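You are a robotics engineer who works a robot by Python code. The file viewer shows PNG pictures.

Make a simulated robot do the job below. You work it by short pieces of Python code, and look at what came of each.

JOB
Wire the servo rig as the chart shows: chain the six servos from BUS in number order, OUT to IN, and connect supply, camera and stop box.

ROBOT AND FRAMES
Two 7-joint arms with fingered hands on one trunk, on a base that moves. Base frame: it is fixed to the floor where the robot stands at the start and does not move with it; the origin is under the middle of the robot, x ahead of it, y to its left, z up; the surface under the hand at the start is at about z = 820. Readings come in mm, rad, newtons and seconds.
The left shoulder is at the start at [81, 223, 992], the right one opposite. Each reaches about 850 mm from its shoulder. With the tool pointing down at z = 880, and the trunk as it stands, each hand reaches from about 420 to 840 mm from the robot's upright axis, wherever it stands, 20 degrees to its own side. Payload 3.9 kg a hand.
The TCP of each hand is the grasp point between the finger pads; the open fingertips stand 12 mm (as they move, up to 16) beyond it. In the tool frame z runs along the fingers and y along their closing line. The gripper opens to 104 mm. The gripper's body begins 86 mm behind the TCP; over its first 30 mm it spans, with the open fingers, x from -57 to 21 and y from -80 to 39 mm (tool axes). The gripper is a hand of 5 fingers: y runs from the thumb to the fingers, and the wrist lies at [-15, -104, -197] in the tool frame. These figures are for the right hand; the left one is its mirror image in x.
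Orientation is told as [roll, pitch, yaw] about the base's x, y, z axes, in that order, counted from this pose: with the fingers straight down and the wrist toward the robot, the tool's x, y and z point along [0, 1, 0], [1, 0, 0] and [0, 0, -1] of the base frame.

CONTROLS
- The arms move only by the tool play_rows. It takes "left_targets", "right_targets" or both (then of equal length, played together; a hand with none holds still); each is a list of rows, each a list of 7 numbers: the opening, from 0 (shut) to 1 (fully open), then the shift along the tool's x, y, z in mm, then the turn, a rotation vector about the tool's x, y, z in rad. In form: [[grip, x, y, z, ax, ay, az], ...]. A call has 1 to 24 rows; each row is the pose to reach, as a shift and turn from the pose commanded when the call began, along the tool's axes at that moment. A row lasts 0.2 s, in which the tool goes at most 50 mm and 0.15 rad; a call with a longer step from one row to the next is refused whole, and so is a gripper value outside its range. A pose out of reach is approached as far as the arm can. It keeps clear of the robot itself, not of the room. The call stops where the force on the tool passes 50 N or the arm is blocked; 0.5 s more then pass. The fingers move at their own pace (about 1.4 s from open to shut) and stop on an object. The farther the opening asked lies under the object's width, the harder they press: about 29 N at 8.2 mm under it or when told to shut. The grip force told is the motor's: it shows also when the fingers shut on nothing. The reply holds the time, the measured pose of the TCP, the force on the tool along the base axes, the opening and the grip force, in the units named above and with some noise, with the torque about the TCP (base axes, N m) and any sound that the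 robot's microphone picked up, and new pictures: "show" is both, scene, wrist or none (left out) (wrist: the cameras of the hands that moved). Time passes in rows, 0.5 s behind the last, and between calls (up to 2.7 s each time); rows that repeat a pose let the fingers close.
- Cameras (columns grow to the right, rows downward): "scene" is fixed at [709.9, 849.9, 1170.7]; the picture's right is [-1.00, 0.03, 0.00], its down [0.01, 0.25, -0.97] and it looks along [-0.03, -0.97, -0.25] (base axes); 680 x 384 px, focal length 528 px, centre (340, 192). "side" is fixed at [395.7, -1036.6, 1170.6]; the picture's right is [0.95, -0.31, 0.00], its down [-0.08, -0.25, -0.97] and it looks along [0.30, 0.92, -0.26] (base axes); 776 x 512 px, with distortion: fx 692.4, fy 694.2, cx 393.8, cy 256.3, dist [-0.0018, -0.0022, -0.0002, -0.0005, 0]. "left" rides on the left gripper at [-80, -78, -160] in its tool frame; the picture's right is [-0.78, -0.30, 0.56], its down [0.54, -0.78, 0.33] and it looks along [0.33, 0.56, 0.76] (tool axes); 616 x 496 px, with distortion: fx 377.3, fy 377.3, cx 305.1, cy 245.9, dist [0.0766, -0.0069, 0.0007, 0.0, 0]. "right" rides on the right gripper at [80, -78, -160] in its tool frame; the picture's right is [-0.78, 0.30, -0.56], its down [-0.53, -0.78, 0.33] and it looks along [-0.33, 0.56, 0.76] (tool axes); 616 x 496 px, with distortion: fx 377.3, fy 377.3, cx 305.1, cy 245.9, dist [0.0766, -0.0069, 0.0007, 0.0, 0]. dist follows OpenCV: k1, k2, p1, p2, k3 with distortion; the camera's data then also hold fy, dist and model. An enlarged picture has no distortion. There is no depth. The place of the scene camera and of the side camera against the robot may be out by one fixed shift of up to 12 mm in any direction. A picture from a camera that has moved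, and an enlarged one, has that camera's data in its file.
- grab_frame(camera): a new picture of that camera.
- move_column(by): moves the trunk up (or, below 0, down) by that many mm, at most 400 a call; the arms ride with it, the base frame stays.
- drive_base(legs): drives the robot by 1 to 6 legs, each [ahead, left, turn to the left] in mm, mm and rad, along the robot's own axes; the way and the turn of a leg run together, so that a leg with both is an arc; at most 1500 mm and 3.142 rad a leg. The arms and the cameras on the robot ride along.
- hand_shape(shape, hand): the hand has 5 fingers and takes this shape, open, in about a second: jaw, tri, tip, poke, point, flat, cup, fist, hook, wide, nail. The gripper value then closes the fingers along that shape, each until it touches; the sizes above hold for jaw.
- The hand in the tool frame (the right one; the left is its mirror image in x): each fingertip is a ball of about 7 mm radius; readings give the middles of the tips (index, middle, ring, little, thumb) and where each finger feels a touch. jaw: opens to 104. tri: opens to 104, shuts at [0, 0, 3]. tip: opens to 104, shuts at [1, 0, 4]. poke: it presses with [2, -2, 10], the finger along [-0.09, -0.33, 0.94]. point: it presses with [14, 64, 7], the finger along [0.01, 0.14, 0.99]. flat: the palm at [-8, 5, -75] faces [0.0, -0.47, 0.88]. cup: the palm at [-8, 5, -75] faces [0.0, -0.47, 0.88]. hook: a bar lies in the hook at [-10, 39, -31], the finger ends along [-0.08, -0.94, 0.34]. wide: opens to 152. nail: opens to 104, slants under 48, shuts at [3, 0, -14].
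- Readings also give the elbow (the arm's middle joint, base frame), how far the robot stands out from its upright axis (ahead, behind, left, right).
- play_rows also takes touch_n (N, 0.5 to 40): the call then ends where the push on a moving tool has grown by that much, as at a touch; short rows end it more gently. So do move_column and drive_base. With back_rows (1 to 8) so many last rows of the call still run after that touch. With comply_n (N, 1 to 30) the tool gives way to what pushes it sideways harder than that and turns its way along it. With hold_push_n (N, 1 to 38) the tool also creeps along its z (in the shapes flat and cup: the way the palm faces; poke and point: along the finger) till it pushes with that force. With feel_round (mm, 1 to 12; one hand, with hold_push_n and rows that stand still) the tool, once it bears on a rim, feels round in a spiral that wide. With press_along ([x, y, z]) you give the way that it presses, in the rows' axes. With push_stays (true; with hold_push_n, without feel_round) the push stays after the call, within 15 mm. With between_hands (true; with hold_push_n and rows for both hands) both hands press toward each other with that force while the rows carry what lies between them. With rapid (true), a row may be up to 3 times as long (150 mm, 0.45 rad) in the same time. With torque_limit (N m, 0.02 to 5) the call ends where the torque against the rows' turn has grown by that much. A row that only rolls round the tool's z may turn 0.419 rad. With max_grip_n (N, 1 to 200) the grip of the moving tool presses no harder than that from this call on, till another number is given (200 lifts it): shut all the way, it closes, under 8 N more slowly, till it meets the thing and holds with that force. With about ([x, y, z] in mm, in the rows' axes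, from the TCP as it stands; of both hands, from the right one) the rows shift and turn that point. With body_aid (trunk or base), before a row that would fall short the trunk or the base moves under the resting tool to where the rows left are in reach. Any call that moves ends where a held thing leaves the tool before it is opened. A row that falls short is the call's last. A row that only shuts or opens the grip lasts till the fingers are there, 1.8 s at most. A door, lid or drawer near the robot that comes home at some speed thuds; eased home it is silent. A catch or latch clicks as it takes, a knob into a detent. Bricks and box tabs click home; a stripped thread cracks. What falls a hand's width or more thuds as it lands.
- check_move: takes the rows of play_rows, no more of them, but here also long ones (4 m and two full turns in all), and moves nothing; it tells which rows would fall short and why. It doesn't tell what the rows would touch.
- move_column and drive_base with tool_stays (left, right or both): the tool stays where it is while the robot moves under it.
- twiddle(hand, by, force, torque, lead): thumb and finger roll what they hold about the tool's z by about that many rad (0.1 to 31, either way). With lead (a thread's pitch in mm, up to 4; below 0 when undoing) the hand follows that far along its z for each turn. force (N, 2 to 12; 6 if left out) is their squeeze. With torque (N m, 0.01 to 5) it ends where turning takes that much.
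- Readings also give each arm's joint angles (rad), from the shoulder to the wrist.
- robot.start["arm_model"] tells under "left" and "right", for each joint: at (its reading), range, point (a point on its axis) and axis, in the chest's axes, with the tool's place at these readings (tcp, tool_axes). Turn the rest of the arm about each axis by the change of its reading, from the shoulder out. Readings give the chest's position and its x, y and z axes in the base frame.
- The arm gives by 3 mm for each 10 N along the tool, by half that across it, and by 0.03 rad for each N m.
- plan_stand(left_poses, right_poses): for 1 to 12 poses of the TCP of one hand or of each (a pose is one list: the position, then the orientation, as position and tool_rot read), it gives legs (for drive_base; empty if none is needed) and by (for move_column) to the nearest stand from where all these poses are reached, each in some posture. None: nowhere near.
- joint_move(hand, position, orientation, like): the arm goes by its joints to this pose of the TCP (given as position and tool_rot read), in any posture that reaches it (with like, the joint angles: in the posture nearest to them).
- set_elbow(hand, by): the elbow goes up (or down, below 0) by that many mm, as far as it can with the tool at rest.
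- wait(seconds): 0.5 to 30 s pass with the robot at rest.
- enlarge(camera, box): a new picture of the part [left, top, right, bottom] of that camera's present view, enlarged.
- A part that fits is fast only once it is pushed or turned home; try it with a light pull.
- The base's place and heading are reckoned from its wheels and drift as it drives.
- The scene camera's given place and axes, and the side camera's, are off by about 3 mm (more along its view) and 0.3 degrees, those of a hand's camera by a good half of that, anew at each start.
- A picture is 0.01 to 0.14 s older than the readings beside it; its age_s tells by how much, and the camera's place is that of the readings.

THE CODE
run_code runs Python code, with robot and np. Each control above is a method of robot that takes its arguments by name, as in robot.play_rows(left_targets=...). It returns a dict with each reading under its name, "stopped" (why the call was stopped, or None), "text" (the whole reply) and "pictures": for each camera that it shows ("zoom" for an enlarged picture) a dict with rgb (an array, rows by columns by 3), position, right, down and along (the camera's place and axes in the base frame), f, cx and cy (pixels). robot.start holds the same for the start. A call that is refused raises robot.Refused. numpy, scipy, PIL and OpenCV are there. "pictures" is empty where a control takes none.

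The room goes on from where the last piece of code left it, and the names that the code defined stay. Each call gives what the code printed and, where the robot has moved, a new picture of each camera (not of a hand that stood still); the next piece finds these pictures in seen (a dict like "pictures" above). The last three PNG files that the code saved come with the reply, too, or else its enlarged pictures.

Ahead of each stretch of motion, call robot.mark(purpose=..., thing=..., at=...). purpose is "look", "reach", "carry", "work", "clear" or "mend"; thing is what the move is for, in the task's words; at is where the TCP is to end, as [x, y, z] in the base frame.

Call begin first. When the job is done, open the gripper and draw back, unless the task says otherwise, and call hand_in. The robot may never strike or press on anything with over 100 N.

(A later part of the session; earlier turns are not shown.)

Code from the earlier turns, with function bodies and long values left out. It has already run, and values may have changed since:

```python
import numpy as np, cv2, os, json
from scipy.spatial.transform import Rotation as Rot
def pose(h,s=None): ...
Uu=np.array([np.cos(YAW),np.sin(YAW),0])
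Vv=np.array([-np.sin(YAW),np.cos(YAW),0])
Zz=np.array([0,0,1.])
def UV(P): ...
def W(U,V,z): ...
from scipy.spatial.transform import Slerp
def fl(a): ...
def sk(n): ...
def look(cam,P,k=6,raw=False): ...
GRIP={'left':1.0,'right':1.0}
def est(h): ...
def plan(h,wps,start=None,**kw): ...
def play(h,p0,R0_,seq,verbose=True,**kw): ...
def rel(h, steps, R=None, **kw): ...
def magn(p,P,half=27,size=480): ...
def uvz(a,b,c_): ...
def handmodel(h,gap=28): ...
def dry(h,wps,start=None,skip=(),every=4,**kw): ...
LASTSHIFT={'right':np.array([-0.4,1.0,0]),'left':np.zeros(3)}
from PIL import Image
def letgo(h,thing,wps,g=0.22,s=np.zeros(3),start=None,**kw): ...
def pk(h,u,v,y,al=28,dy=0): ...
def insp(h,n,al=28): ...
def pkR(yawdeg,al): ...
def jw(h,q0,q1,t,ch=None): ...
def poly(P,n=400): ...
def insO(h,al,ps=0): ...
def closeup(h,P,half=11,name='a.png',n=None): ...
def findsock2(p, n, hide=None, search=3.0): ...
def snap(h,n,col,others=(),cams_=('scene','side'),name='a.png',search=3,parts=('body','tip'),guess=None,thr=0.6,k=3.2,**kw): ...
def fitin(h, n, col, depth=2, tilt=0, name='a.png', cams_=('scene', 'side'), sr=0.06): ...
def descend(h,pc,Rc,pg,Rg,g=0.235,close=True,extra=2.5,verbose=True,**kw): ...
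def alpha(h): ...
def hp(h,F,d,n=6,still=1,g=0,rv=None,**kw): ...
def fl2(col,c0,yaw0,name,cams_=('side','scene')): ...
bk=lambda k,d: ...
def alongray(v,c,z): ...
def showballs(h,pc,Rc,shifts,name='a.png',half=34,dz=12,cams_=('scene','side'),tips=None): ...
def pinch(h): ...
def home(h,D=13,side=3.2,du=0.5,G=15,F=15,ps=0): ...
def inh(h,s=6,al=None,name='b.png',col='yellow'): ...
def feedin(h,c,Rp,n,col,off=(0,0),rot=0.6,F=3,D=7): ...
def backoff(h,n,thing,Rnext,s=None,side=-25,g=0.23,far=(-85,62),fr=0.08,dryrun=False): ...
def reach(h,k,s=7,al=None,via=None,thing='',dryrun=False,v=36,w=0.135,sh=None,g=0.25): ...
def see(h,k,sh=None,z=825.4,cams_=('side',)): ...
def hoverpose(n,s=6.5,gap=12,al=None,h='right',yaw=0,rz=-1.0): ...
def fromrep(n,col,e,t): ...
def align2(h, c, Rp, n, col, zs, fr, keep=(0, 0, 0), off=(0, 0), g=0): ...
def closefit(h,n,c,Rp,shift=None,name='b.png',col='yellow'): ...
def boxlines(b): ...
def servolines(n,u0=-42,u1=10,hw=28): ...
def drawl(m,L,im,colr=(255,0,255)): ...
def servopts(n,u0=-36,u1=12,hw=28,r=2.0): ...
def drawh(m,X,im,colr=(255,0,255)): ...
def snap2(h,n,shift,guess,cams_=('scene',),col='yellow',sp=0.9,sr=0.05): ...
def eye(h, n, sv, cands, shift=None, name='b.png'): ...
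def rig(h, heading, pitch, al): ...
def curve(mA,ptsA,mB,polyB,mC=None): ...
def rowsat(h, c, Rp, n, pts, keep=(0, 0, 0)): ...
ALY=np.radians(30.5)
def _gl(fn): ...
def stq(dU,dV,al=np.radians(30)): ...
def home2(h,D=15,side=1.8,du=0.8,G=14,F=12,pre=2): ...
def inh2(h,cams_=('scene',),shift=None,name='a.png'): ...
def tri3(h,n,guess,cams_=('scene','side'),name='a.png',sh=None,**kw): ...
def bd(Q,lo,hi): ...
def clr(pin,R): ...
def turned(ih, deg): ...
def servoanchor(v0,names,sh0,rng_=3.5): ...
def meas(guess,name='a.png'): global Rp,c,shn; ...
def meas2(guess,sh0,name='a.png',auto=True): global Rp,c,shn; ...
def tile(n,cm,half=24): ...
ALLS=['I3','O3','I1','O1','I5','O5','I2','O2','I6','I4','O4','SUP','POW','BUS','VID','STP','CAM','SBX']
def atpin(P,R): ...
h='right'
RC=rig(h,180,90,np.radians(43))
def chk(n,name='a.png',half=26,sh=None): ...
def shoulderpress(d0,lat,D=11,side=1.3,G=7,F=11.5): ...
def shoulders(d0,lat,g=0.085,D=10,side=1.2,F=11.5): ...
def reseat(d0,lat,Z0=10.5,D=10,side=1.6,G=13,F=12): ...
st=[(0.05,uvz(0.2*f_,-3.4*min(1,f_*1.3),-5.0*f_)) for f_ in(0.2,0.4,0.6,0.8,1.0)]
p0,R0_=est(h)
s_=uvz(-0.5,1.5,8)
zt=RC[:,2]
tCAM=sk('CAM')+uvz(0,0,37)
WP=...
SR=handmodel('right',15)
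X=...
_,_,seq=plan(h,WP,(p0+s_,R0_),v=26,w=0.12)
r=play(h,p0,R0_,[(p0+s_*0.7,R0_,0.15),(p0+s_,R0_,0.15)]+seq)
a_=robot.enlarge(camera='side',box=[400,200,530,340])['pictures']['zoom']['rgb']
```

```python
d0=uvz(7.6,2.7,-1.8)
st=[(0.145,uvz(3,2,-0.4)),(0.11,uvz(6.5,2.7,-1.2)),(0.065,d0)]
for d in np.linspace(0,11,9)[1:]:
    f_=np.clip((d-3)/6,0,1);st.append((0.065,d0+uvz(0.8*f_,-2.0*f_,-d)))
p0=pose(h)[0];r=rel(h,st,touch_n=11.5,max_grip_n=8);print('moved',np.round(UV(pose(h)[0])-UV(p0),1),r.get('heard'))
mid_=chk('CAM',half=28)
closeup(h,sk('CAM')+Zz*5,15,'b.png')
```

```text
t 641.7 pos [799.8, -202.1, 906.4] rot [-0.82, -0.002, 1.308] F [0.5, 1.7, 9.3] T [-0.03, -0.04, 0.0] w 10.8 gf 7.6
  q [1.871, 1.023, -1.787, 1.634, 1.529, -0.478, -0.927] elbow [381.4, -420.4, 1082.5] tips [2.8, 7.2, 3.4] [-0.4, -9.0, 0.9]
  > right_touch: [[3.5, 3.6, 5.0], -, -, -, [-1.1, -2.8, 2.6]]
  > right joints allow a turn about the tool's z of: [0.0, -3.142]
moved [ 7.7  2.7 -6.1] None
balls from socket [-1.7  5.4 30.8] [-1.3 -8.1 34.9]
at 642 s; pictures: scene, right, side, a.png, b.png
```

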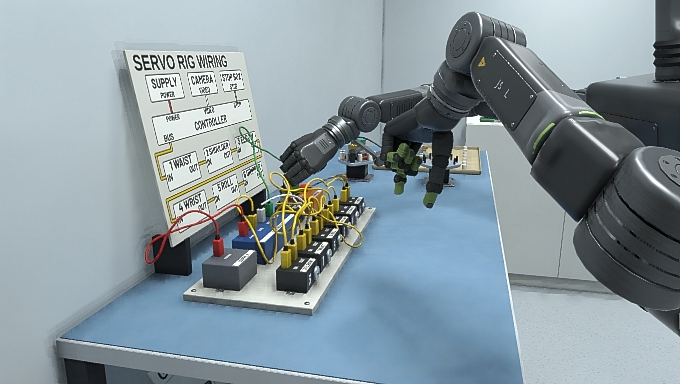

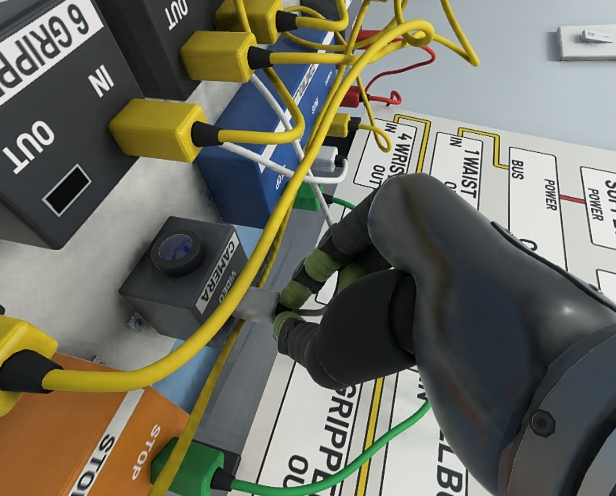

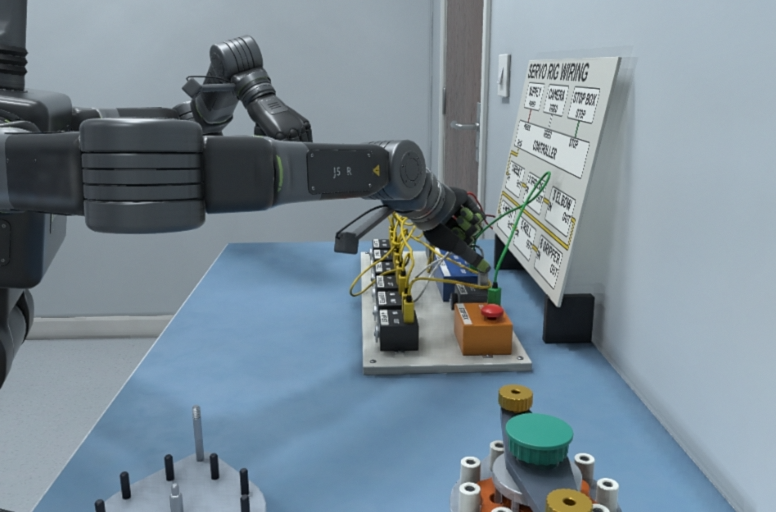

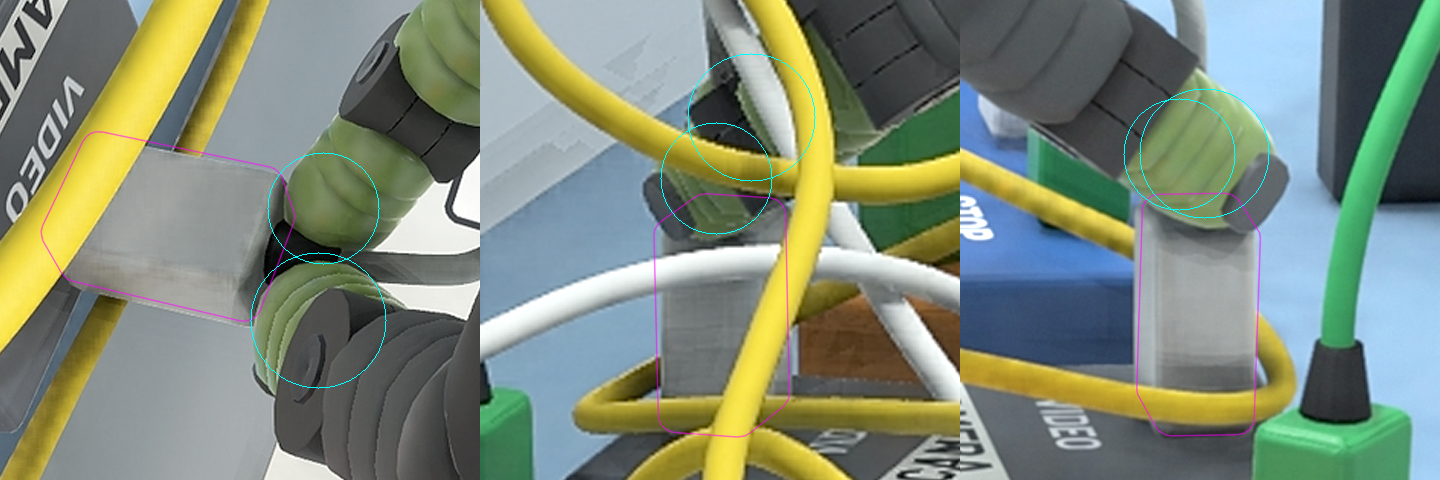

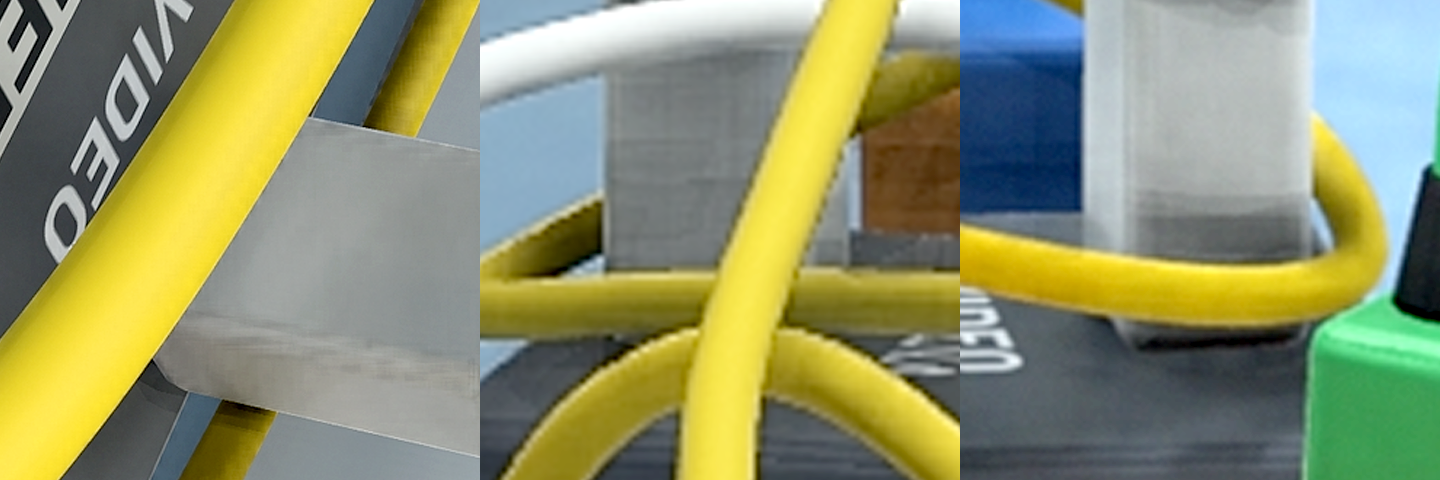

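```python
p0,R0_=est(h);s_=uvz(-1,1.8,8.5);Rpk=rig(h,130,28,ALY);SL=Slerp([0,1],Rot.from_matrix([R0_,Rpk]))
WP=[(p0+s_-zt*16,R0_,0.15),(p0+s_-zt*60+Zz*3,R0_,0.16),(W(732,6,1005),SL(0.05).as_matrix(),0.25),(W(655,-75,1012),SL(0.45).as_matrix(),0.42),(W(580,-215,985),Rpk,0.6)]
GRIP[h]=0.15;seq=dry(h,WP,start=(p0+s_,R0_),v=32,w=0.13,every=2);GRIP[h]=0.065
print([round((bd(np.stack([(X:=q_[0]+SR[:,:3]@q_[1].T)@Uu,X@Vv,X[:,2]],1),[712,-95,864],[745,100,945])-SR[:,3]).min()) for q_ in seq])
```

```text
15 rows; every row is in reach
0 [ 793. -198.  922.] [ 1.9   1.03 -1.78  1.66  1.53 -0.51 -0.91] m 0.78 el [ 378. -422. 1087.] err 0.0 0.0
2 [ 756. -189.  960.] [ 1.99  1.1  -1.77  1.81  1.46 -0.61 -0.77] m 0.7 el [ 355. -434. 1099.] err 0.0 0.0
4 [ 709. -189. 1000.] [ 2.11  1.19 -1.73  1.96  1.47 -0.76 -0.63] m 0.56 el [ 327. -447. 1108.] err 0.0 0.0
6 [ 657. -216. 1009.] [ 2.18  1.31 -1.7   2.05  1.54 -0.92 -0.44] m 0.46 el [ 289. -462. 1102.] err 0.0 0.0
8 [ 609. -250. 1009.] [ 2.24  1.44 -1.68  2.1   1.63 -1.07 -0.3 ] m 0.41 el [ 250. -473. 1087.] err 0.0 0.0
10 [ 566. -292. 1000.] [ 2.27  1.58 -1.66  2.09  1.72 -1.21 -0.22] m 0.42 el [ 210. -478. 1066.] err 0.0 0.0
12 [ 525. -337.  990.] [ 2.29  1.71 -1.64  2.04  1.8  -1.36 -0.15] m 0.47 el [ 175. -478. 1044.] err 0.0 0.0
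14 [ 504. -359.  985.] [ 2.29  1.76 -1.62  2.    1.83 -1.43 -0.12] m 0.51 el [ 159. -476. 1035.] err 0.0 0.0
clear [('plugCAM', 7.1, 0, [1, -15, 5]), ('camera', 39.4, 0, [1, -15, 5]), ('plugSBX', 47.2, 0, [0, -23, -11]), ('plugSTP', 52.5, 0, [2, 22, -9]), ('stopbox', 57.0, 0, [1, -15, 5]), ('ctrl', 57.1, 0, [1, 14, 6])]
[15, 19, 24, 27, 42, 48, 54, 62, 71, 79, 92, 111, 131, 146, 153]
at 642 s; pictures: scene, side
```

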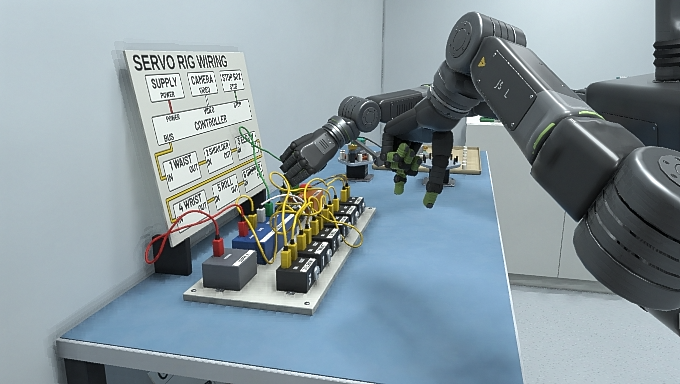

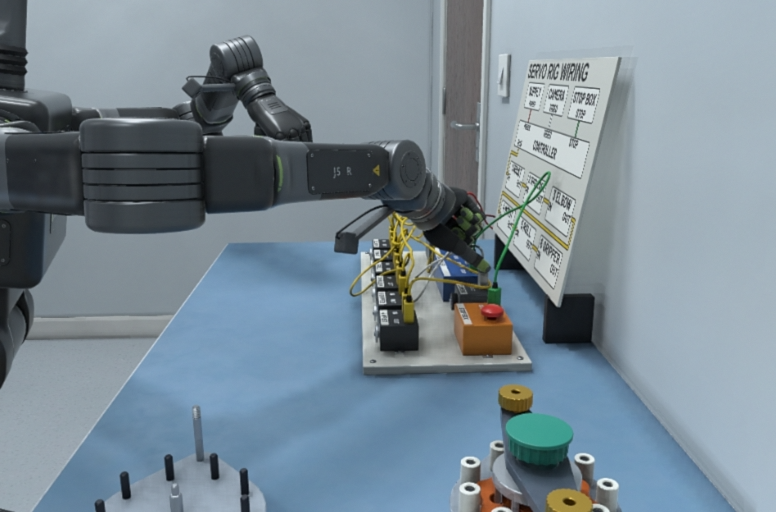

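```python
GRIP[h]=0.15
r=letgo(h,'white plug in the camera',WP,g=0.15,s=s_,start=(p0,R0_),v=32,w=0.13)
for cm,nm in(('scene','a.png'),('side','b.png')):
    T_=[tile(n,cm) for n in ALLS];Image.fromarray(np.vstack([np.hstack(T_[i:i+6]) for i in(0,6,12)])).save(nm)
ims=[]
for n_,cm in(('I2','left'),('O2','left'),('CAM','right'),('SBX','right')):
    c_=sk(n_)+Zz*12;m=magn(look(cm,c_,6),c_,22);im=m['rgb'].astype(float);lo,hi=np.percentile(im,1),np.percentile(im,99);ims.append(cv2.resize((np.clip((im-lo)/(hi-lo),0,1)**0.75*255).astype(np.uint8),(390,390)))
Image.fromarray(np.hstack(ims)).save('c.png')
```

```text
t 645.9 pos [503.2, -358.4, 982.7] rot [0.043, 0.012, 0.428] F [0.1, -0.3, 0.9] T [0.03, -0.01, 0.04] w 64.3 gf 0.1
  q [2.215, 1.765, -1.545, 2.018, 1.833, -1.433, -0.103] elbow [161.5, -478.0, 1038.2] tips [0.2, 38.0, 4.2] [0.2, -39.0, 2.6]
  > right joints allow a turn about the tool's z of: [1.396, -2.094]
at 646 s; pictures: scene, right, side, a.png, b.png, c.png
```

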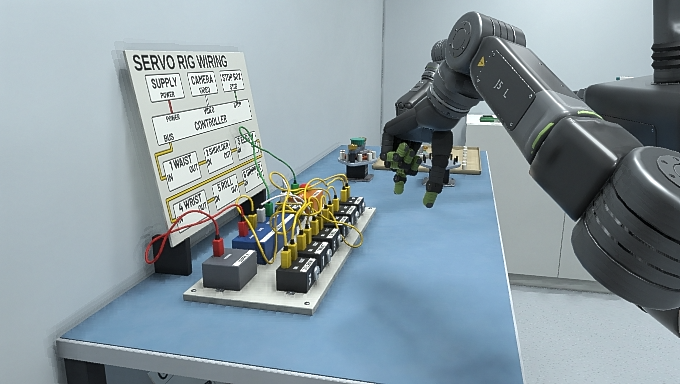

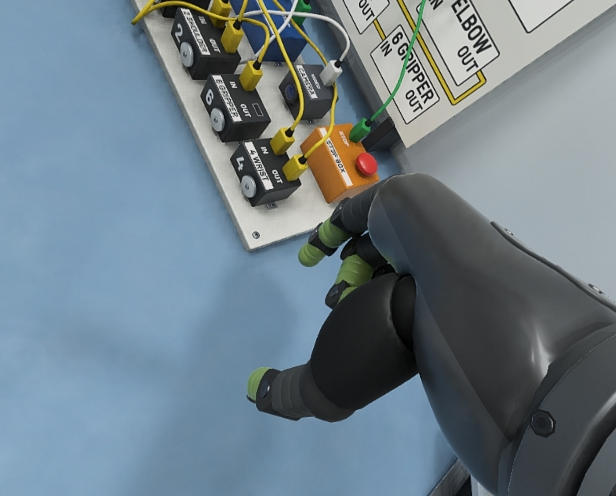

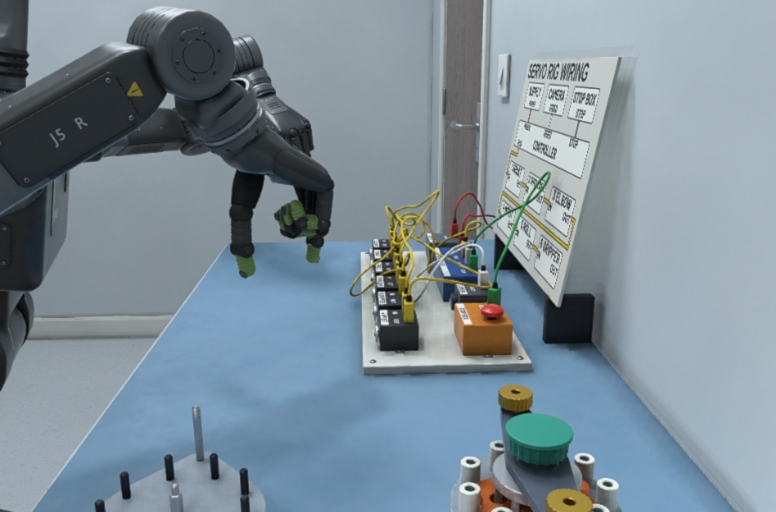

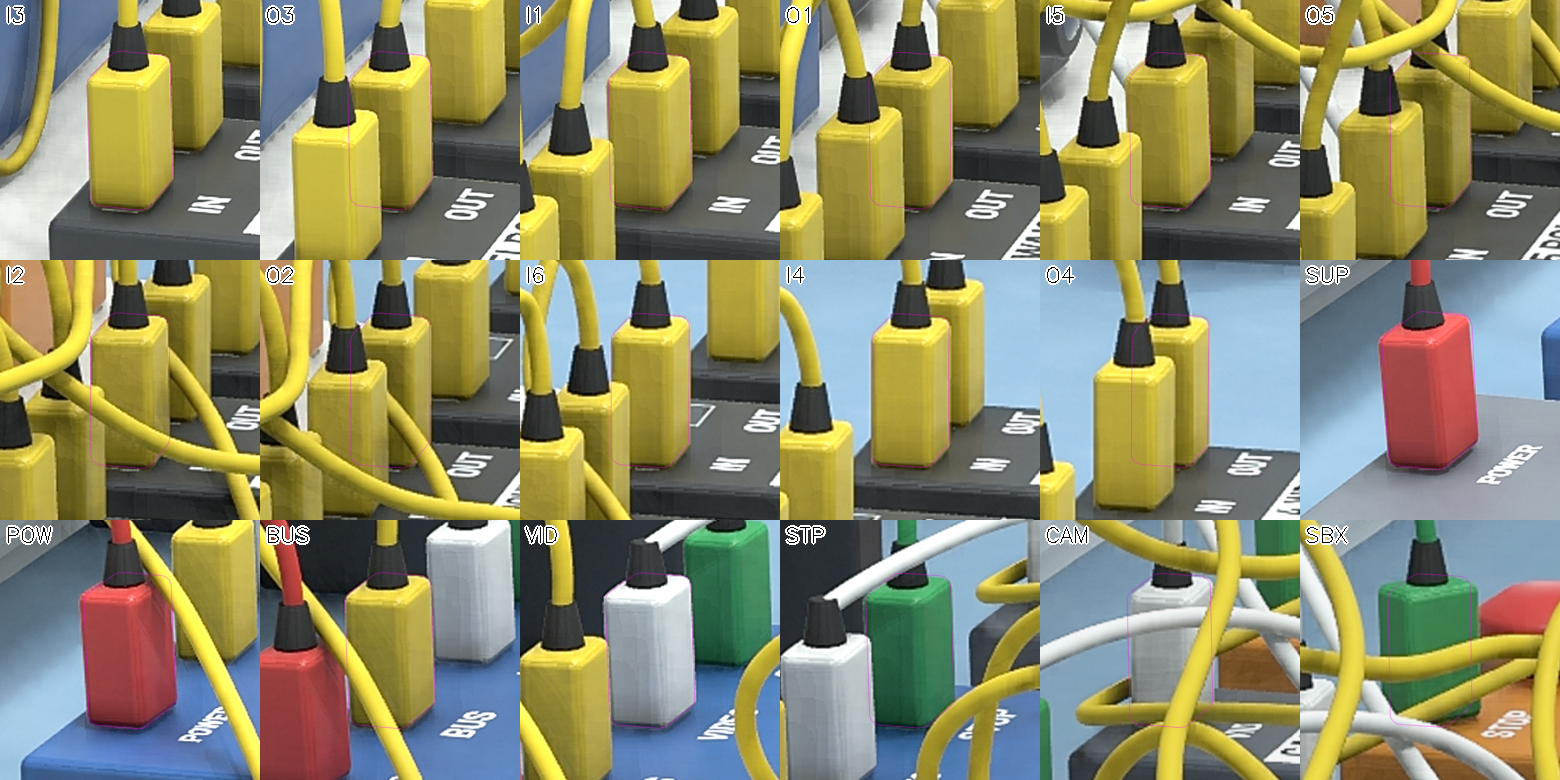

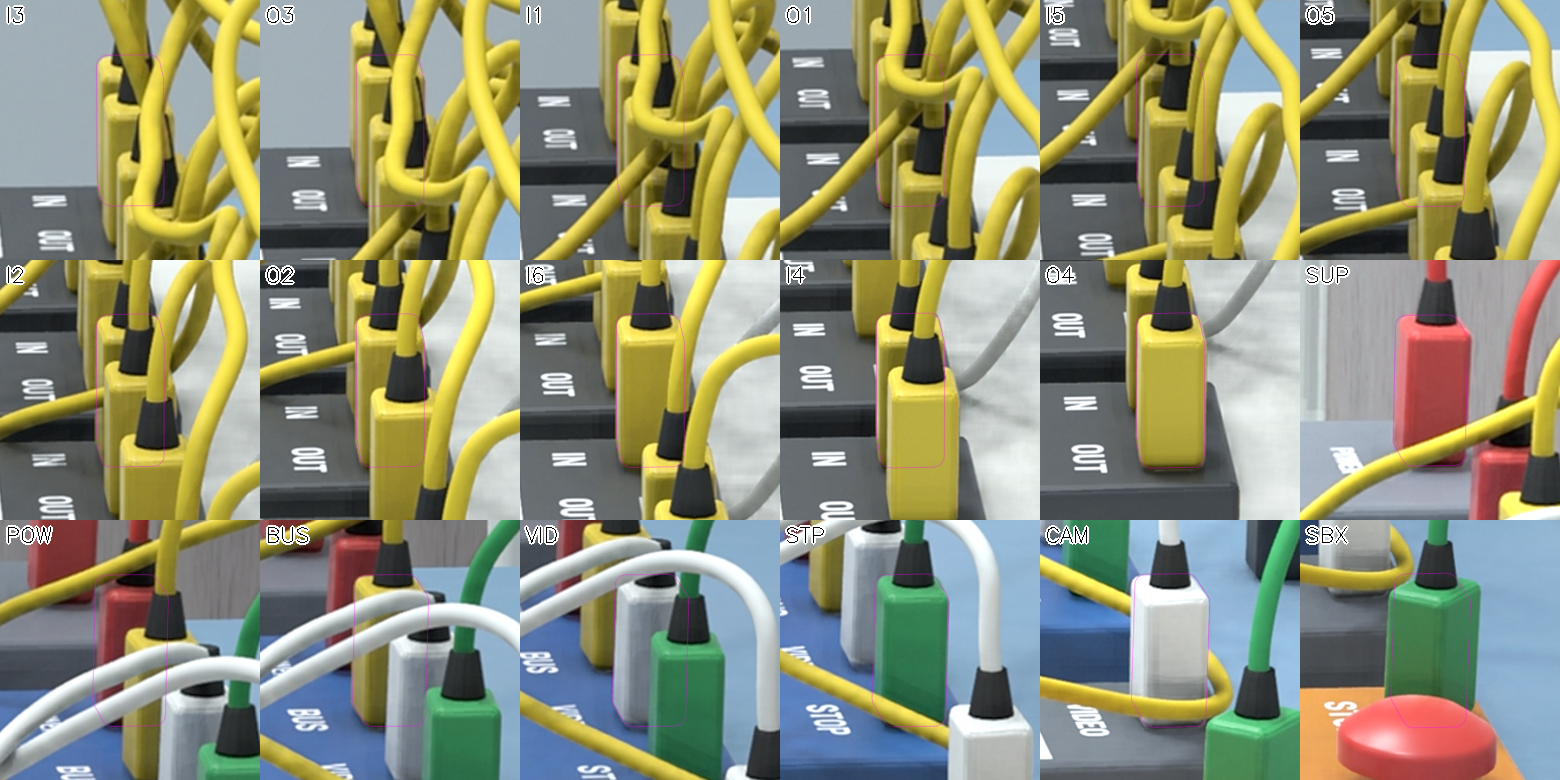

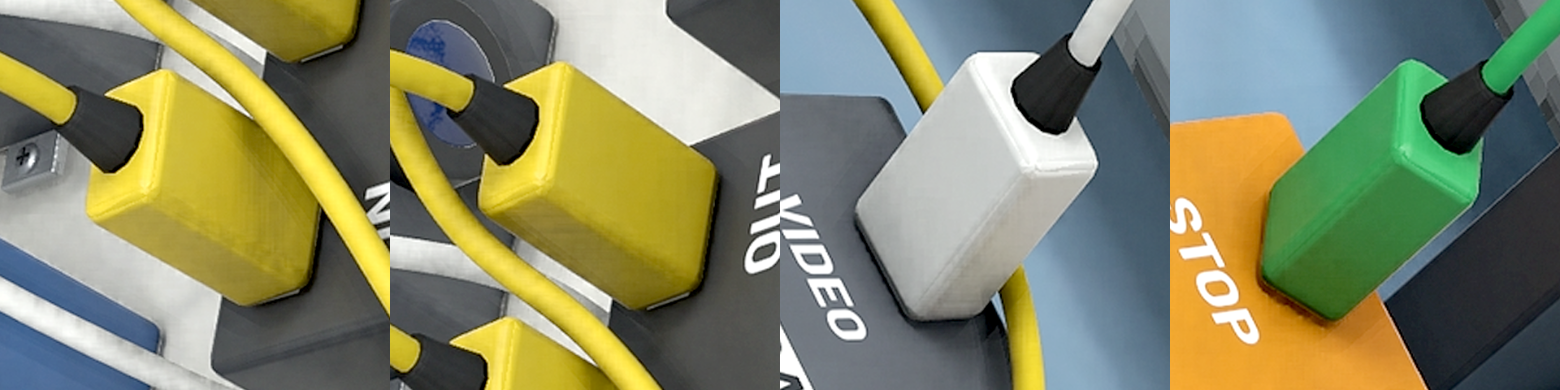

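Request:
hand_in()

```text
Handed in.
```

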